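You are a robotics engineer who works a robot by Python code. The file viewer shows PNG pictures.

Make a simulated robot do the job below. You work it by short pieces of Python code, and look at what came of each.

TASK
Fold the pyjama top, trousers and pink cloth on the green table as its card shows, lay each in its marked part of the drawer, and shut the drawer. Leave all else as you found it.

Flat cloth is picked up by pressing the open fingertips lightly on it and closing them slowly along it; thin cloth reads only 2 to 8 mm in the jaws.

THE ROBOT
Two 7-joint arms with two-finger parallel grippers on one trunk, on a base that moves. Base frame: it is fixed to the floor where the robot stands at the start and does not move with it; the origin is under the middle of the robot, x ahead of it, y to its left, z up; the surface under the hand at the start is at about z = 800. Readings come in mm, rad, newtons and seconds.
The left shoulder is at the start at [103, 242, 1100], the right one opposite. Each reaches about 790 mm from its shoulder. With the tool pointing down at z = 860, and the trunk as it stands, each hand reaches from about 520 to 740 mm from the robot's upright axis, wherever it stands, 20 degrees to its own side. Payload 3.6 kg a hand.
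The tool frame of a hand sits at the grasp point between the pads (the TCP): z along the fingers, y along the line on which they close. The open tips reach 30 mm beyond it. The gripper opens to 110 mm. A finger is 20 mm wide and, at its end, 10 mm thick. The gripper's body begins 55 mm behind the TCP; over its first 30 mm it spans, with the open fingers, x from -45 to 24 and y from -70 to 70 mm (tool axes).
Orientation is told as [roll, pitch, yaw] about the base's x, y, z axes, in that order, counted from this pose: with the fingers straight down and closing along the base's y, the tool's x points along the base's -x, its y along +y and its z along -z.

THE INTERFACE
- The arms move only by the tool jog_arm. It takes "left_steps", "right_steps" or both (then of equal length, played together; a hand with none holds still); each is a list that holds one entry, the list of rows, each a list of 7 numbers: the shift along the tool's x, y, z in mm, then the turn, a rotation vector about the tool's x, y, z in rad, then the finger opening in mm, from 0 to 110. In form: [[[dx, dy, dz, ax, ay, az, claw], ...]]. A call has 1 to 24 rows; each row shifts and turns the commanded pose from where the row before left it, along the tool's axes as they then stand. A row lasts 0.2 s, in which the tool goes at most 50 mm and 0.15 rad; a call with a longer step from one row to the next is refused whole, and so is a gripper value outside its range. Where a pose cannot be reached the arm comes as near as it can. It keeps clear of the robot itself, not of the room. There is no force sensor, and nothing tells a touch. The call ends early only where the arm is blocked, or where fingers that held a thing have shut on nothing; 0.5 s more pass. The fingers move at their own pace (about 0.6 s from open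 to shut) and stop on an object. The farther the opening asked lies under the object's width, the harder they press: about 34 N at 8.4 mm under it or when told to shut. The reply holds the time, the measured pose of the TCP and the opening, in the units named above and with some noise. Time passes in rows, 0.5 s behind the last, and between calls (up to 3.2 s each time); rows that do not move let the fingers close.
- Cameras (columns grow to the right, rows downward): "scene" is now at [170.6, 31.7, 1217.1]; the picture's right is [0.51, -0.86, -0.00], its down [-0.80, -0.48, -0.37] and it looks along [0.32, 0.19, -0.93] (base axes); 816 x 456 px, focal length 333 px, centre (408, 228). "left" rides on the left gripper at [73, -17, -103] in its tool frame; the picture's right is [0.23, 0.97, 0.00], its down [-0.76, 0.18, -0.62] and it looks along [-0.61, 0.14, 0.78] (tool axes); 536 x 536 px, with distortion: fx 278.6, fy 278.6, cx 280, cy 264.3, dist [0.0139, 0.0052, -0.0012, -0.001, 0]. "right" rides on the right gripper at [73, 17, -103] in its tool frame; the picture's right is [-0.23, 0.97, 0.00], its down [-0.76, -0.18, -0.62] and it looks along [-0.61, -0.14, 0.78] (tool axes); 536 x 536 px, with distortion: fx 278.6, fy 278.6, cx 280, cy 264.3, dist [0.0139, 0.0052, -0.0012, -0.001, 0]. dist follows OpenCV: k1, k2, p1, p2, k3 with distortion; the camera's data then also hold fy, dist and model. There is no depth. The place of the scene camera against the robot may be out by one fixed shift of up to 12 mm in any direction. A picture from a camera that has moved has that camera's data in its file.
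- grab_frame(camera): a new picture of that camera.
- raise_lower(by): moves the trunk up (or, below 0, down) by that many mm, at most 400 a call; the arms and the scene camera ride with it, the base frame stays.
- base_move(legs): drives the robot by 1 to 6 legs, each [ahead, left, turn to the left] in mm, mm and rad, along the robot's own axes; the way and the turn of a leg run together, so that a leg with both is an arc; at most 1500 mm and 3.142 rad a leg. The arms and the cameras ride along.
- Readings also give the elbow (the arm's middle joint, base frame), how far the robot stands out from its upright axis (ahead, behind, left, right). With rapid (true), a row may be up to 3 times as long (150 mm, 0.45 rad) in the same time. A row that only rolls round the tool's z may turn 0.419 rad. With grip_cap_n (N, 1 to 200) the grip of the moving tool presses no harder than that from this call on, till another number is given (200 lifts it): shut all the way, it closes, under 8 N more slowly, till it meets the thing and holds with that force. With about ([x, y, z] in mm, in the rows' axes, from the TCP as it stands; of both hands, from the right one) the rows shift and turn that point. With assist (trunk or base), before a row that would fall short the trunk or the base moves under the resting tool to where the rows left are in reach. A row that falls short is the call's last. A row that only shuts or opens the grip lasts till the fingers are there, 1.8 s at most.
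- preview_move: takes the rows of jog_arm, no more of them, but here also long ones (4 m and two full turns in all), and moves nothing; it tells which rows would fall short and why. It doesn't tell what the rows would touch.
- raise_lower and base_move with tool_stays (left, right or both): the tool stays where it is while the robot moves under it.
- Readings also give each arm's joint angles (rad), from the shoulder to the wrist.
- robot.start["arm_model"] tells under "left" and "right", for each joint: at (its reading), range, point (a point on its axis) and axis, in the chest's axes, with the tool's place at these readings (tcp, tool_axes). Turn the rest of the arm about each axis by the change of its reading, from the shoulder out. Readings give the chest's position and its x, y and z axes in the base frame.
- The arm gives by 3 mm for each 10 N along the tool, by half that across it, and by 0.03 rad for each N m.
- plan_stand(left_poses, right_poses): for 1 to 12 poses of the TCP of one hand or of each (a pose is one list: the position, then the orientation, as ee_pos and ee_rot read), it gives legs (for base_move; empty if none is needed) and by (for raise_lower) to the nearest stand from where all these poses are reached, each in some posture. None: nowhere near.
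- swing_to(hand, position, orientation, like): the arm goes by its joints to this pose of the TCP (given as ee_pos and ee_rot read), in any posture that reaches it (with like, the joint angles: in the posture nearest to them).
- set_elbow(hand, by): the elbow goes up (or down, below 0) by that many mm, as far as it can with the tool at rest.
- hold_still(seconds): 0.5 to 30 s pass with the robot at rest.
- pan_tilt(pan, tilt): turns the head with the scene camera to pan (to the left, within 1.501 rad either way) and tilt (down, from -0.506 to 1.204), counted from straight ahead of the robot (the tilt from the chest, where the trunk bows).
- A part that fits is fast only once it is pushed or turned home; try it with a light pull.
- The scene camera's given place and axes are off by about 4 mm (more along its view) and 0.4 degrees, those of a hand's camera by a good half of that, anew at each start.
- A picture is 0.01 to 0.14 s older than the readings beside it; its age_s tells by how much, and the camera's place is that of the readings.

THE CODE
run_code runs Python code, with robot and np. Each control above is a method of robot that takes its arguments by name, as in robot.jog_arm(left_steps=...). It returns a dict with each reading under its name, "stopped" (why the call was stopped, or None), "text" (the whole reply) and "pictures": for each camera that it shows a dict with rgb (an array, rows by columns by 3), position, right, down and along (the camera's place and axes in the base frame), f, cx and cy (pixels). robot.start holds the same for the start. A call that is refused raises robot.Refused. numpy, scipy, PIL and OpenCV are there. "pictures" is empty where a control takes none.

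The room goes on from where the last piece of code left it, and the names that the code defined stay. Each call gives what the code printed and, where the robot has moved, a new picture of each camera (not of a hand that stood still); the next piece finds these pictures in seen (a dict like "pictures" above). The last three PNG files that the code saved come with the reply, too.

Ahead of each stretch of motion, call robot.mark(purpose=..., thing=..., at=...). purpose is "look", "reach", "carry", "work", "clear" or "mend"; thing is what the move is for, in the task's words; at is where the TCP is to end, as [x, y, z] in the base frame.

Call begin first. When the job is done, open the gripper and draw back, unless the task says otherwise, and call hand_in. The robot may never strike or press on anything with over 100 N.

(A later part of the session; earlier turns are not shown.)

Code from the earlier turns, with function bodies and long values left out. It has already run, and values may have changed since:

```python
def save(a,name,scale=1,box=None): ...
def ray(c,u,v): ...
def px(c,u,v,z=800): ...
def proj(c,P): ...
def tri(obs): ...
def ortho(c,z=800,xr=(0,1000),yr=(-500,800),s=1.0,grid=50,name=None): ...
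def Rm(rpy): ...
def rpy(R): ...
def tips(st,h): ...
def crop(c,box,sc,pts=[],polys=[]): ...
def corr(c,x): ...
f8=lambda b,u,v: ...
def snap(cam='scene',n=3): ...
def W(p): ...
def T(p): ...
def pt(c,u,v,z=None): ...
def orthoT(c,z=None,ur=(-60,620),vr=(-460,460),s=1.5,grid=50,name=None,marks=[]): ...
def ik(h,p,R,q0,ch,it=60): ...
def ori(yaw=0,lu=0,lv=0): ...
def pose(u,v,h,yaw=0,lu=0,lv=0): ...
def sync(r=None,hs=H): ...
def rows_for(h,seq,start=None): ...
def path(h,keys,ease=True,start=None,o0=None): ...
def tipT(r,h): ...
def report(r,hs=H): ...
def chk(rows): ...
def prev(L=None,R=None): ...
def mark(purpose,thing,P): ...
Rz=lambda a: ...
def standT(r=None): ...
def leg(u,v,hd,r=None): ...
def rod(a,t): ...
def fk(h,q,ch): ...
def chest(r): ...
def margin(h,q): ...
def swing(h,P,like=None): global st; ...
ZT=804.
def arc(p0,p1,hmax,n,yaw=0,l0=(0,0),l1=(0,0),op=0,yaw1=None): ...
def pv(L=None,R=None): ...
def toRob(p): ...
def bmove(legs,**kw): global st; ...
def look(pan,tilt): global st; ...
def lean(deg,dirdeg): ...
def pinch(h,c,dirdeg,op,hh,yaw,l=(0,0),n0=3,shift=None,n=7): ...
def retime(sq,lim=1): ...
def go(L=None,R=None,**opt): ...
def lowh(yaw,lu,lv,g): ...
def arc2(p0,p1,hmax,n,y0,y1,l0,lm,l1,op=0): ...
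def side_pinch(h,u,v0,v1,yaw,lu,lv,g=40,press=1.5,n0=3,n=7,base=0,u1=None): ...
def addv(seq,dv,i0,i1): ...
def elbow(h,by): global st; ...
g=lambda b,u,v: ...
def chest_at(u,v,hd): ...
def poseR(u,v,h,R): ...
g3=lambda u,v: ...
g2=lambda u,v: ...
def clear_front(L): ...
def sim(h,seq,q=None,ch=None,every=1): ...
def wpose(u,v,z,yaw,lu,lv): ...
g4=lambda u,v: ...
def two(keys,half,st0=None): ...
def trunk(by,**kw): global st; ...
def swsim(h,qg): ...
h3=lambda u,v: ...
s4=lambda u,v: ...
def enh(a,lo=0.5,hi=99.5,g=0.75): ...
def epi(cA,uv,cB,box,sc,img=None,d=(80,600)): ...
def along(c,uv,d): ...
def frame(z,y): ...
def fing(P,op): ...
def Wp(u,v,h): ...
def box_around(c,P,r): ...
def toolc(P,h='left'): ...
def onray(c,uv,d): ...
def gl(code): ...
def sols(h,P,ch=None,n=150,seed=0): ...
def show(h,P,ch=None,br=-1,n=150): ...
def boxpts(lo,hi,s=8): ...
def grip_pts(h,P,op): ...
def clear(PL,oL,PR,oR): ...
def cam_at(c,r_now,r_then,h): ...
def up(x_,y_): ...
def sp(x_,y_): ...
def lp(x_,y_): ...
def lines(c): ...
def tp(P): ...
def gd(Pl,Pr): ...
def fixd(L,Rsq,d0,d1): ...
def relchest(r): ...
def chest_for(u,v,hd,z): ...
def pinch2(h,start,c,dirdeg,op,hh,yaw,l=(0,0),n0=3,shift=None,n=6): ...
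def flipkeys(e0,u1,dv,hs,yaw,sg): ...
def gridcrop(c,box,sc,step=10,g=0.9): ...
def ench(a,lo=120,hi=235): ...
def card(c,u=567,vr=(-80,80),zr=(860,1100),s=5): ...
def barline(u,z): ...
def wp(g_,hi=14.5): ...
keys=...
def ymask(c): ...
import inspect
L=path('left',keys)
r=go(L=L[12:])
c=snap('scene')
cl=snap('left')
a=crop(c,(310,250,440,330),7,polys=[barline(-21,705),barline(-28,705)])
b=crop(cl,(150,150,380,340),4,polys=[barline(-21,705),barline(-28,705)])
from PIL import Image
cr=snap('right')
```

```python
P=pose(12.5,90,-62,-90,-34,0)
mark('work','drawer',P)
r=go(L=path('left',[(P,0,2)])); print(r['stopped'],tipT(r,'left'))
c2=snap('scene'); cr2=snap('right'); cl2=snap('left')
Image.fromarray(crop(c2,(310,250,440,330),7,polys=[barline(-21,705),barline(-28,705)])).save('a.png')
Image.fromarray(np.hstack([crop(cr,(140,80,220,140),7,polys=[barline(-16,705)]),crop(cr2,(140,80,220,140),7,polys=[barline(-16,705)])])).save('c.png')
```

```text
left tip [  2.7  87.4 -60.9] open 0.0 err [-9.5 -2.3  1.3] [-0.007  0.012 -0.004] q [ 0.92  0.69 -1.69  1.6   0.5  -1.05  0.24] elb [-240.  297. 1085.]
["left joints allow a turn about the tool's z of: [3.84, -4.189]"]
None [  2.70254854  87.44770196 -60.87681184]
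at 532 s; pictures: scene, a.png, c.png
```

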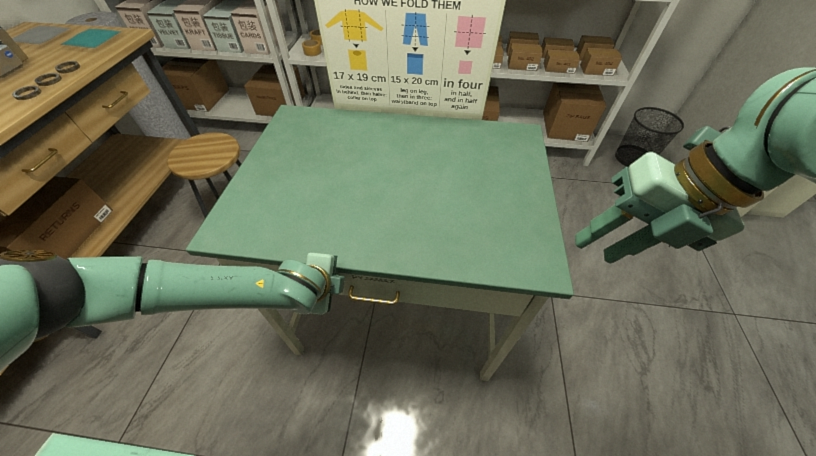

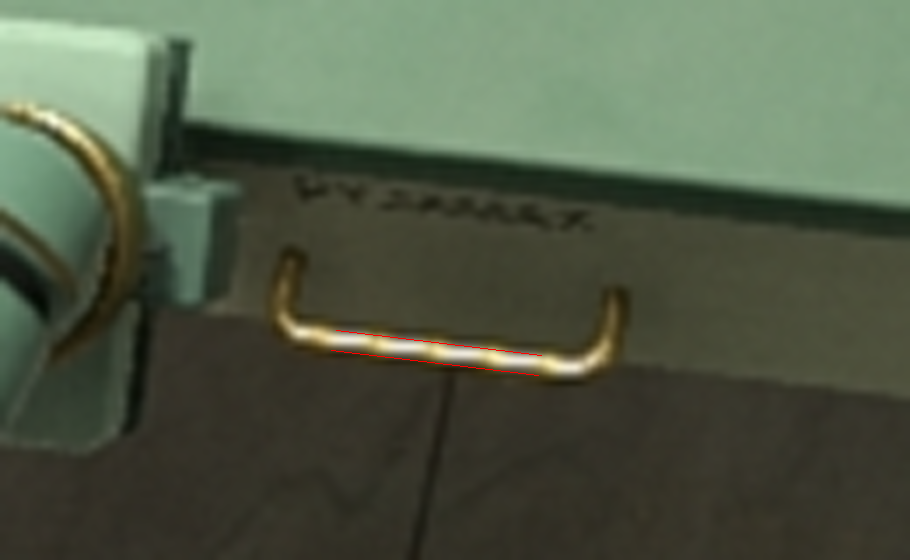

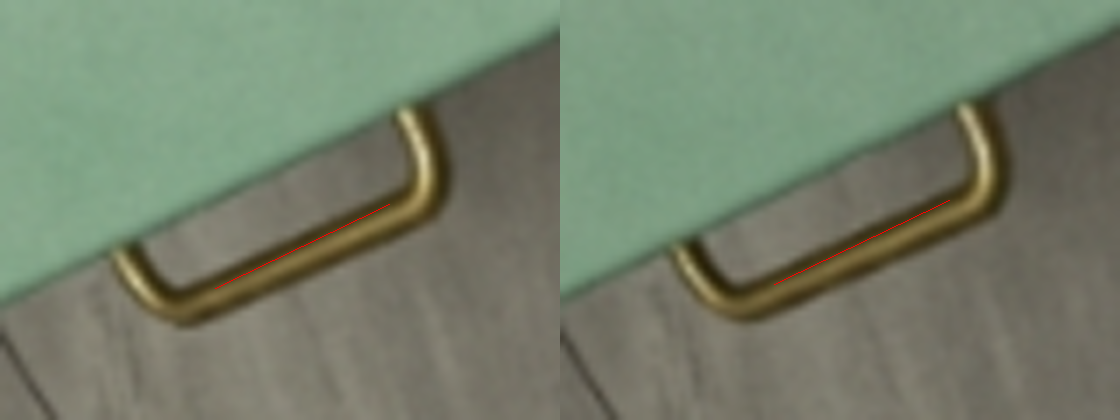

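```python
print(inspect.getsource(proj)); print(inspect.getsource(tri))
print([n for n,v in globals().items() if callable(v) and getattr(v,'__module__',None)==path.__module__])
Image.fromarray(enh(crop(cl2,(200,150,400,340),5),0.5,85,0.8)).save('b.png')
print(T(np.array(cl2['position']))-[0,0,ZT])
```

```text
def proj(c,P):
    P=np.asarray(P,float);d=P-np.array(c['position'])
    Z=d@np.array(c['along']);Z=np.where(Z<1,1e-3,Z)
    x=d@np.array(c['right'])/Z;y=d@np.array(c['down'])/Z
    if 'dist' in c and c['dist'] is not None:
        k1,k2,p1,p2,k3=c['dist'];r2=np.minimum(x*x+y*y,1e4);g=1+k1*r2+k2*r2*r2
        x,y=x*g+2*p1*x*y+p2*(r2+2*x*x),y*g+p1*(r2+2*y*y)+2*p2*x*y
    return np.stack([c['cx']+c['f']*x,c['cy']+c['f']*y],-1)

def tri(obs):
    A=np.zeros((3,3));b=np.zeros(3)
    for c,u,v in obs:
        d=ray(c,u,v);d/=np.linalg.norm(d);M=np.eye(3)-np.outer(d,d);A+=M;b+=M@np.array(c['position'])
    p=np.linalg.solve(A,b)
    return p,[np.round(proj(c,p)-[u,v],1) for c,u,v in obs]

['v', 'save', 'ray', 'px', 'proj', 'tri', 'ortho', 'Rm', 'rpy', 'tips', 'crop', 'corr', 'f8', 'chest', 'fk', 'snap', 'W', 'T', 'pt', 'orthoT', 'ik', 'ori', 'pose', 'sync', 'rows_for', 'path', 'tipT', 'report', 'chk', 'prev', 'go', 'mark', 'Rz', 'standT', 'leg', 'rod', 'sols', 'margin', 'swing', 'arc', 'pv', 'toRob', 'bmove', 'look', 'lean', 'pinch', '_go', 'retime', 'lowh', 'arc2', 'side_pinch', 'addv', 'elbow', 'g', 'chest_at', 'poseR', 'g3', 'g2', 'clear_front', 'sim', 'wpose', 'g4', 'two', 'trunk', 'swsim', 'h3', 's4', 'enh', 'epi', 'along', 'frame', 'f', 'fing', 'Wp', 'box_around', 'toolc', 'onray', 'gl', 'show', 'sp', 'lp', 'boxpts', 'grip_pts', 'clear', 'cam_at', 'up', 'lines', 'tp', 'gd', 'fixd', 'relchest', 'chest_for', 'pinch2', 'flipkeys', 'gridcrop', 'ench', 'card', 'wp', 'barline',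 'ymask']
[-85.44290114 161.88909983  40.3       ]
at 532 s; pictures: b.png
```

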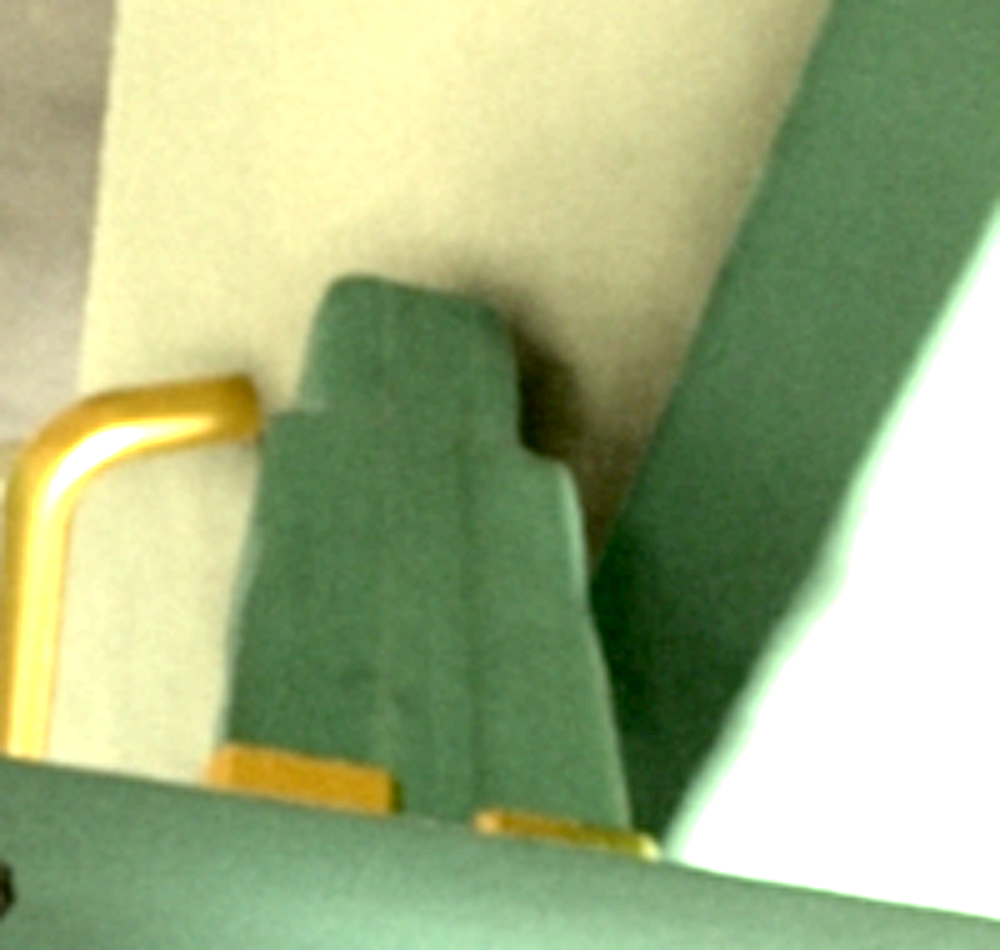

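```python
def bp(c,x,y,ax,val):
    o=T(np.array(c['position']))-[0,0,ZT]; d=ray(c,x,y); d=T(np.array(c['position'])+d)-T(np.array(c['position']))
    t=(val-o[ax])/d[ax]; return o+t*d
cv_=lambda x,y:(200+x/5-0.5,150+y/5-0.5)
for n,(x,y) in dict(tipR=(512,315),tipL=(335,285),stepin=(522,450),shoulder=(568,462),s2=(585,560),s3=(592,610),s4=(612,700),s5=(632,830)).items():
    print(n,np.round(bp(cl2,*cv_(x,y),1,97.4),1))
for n,(x,y) in dict(low1=(830,0),low2=(700,330),low3=(595,575),top1=(1000,205),top2=(670,845)).items():
    print(n,'u=0',np.round(bp(cl2,*cv_(x,y),0,0),1),'u=2',np.round(bp(cl2,*cv_(x,y),0,2),1),'h=0',np.round(bp(cl2,*cv_(x,y),2,0),1))
for n,(x,y) in dict(pb1=(117,0),pb2=(80,390)).items():
    print(n,np.round(bp(cl2,*cv_(x,y),0,9),1))
print('handle foot',np.round(bp(cl2,*cv_(255,405),2,705-ZT),1))
```

```text
tipR [  6.2  97.4 -51.1]
tipL [-10.   97.4 -59.8]
stepin [ -7.9  97.4 -30.8]
shoulder [ -4.6  97.4 -28.1]
s2 [-12.1  97.4 -16.5]
s3 [-15.6  97.4 -11.4]
s4 [-20.6  97.4  -2.9]
s5 [-27.3  97.4   7.1]
low1 u=0 [  0.  139.1 -24.4] u=2 [  2.  138.6 -25.9] h=0 [-32.2 147.7   0. ]
low2 u=0 [  0.  112.9 -23.8] u=2 [  2.  111.8 -25.3] h=0 [-31.7 131.1   0. ]
low3 u=0 [  0.   86.3 -24.2] u=2 [  2.   84.5 -25.7] h=0 [-32.  114.6   0. ]
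top1 u=0 [  0.  133.3  -5.5] u=2 [  2.  132.7  -6.6] h=0 [-10.3 136.7   0. ]
top2 u=0 [ 0.  69.7 -4.3] u=2 [ 2.  67.5 -5.4] h=0 [-8.3 78.6  0. ]
pb1 [   9.    90.2 -151.4]
pb2 [   9.    22.5 -150.8]
handle foot [ 10.4  53.7 -99. ]
at 532 s; pictures: none, as the robot has not moved
```

```python
ks=[(pose(-40,92,-56,-90,-31,0),0,3),(pose(-115,110,10,-90,-20,0),35,3),(pose(-135,150,130,-90,-8,4),70,4)]
L=path('left',ks); ok=pv(L=L); print(ok)
if ok:
    mark('clear','drawer',ks[-1][0])
    r=go(L=L); print(r['stopped'],tipT(r,'left'))
    c3=snap('scene'); cr3=snap('right'); cl3=snap('left')
    Image.fromarray(enh(crop(c3,(180,230,600,350),3,polys=[barline(-21,705)]))).save('a.png')
    Image.fromarray(np.hstack([crop(cr2,(140,80,220,140),7,polys=[barline(-16,705)]),crop(cr3,(140,80,220,140),7,polys=[barline(-16,705)])])).save('c.png')
    Image.fromarray(crop(cl3,(0,0,536,536),2,polys=[barline(-21,705)])).save('b.png')
```

```text
True
left tip [-134.8  149.9  130.9] open 70.3 err [ 0.1 -0.2  0.9] [ 0.002 -0.003 -0.001] q [ 1.25  1.25 -1.56  2.35  1.55 -1.52  0.02] elb [-312.  408. 1212.]
["left joints allow a turn about the tool's z of: [2.967, -2.967]"]
None [-134.83959255  149.87957807  130.87483824]
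at 534 s; pictures: scene, left, a.png, c.png, b.png
```

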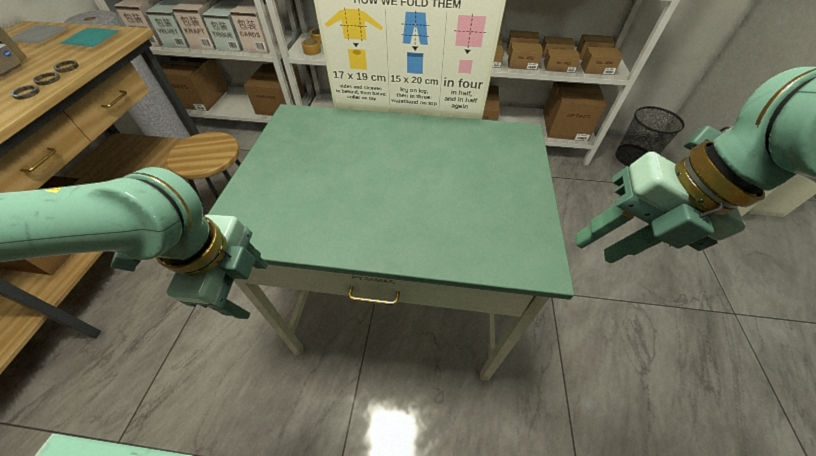

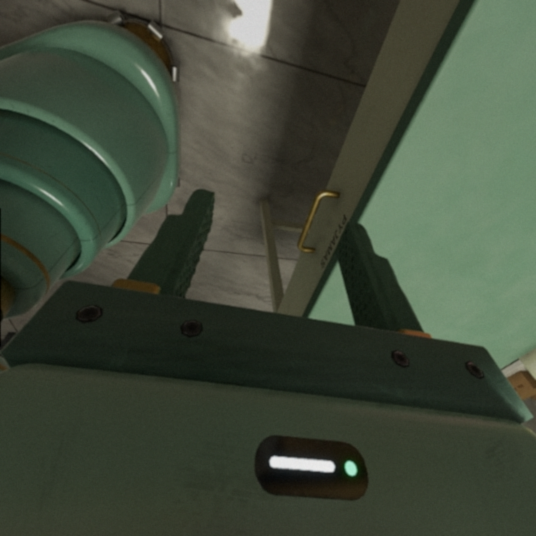

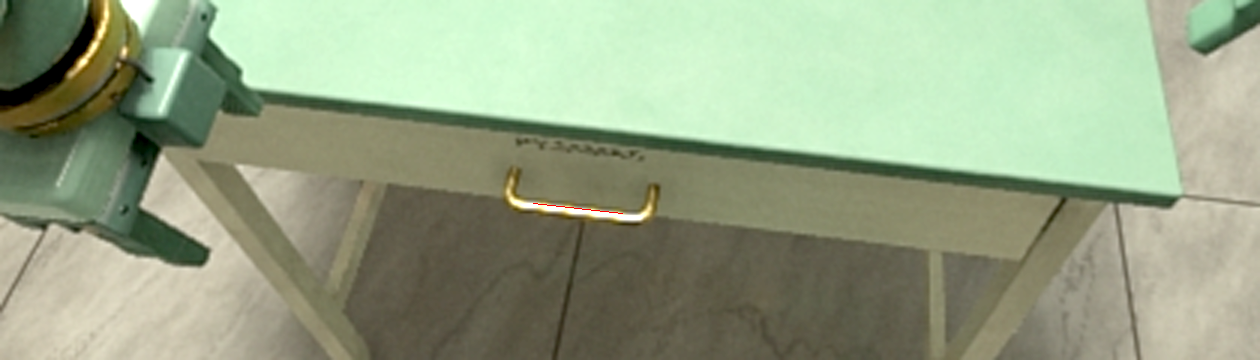

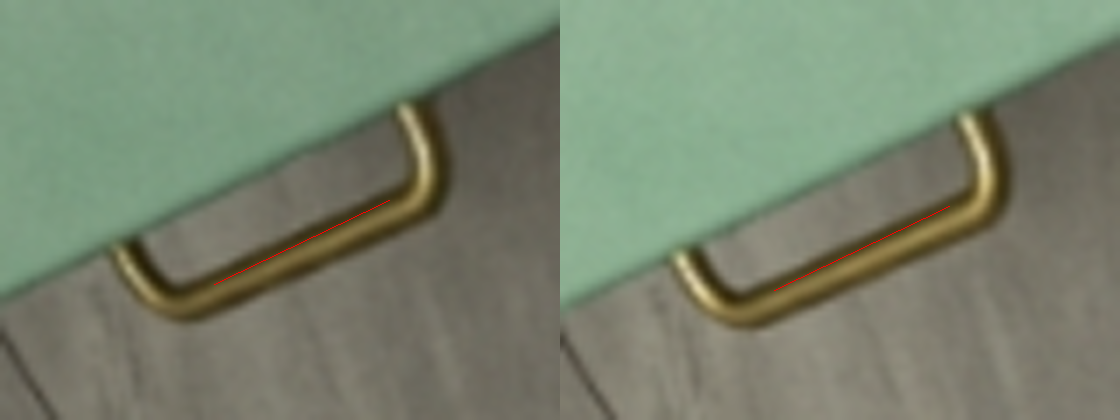

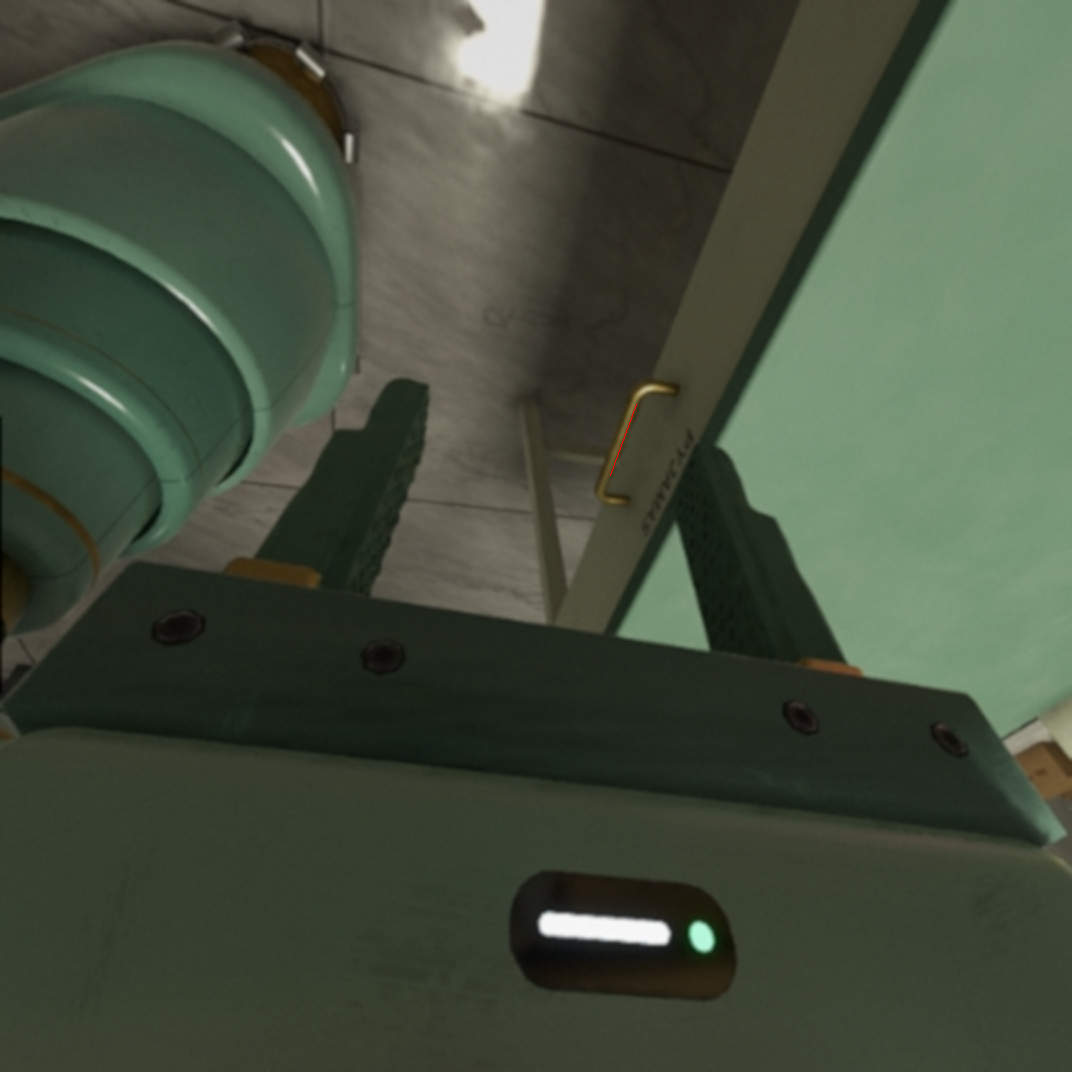

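Request:
hand_in()

```text
Handed in.
```

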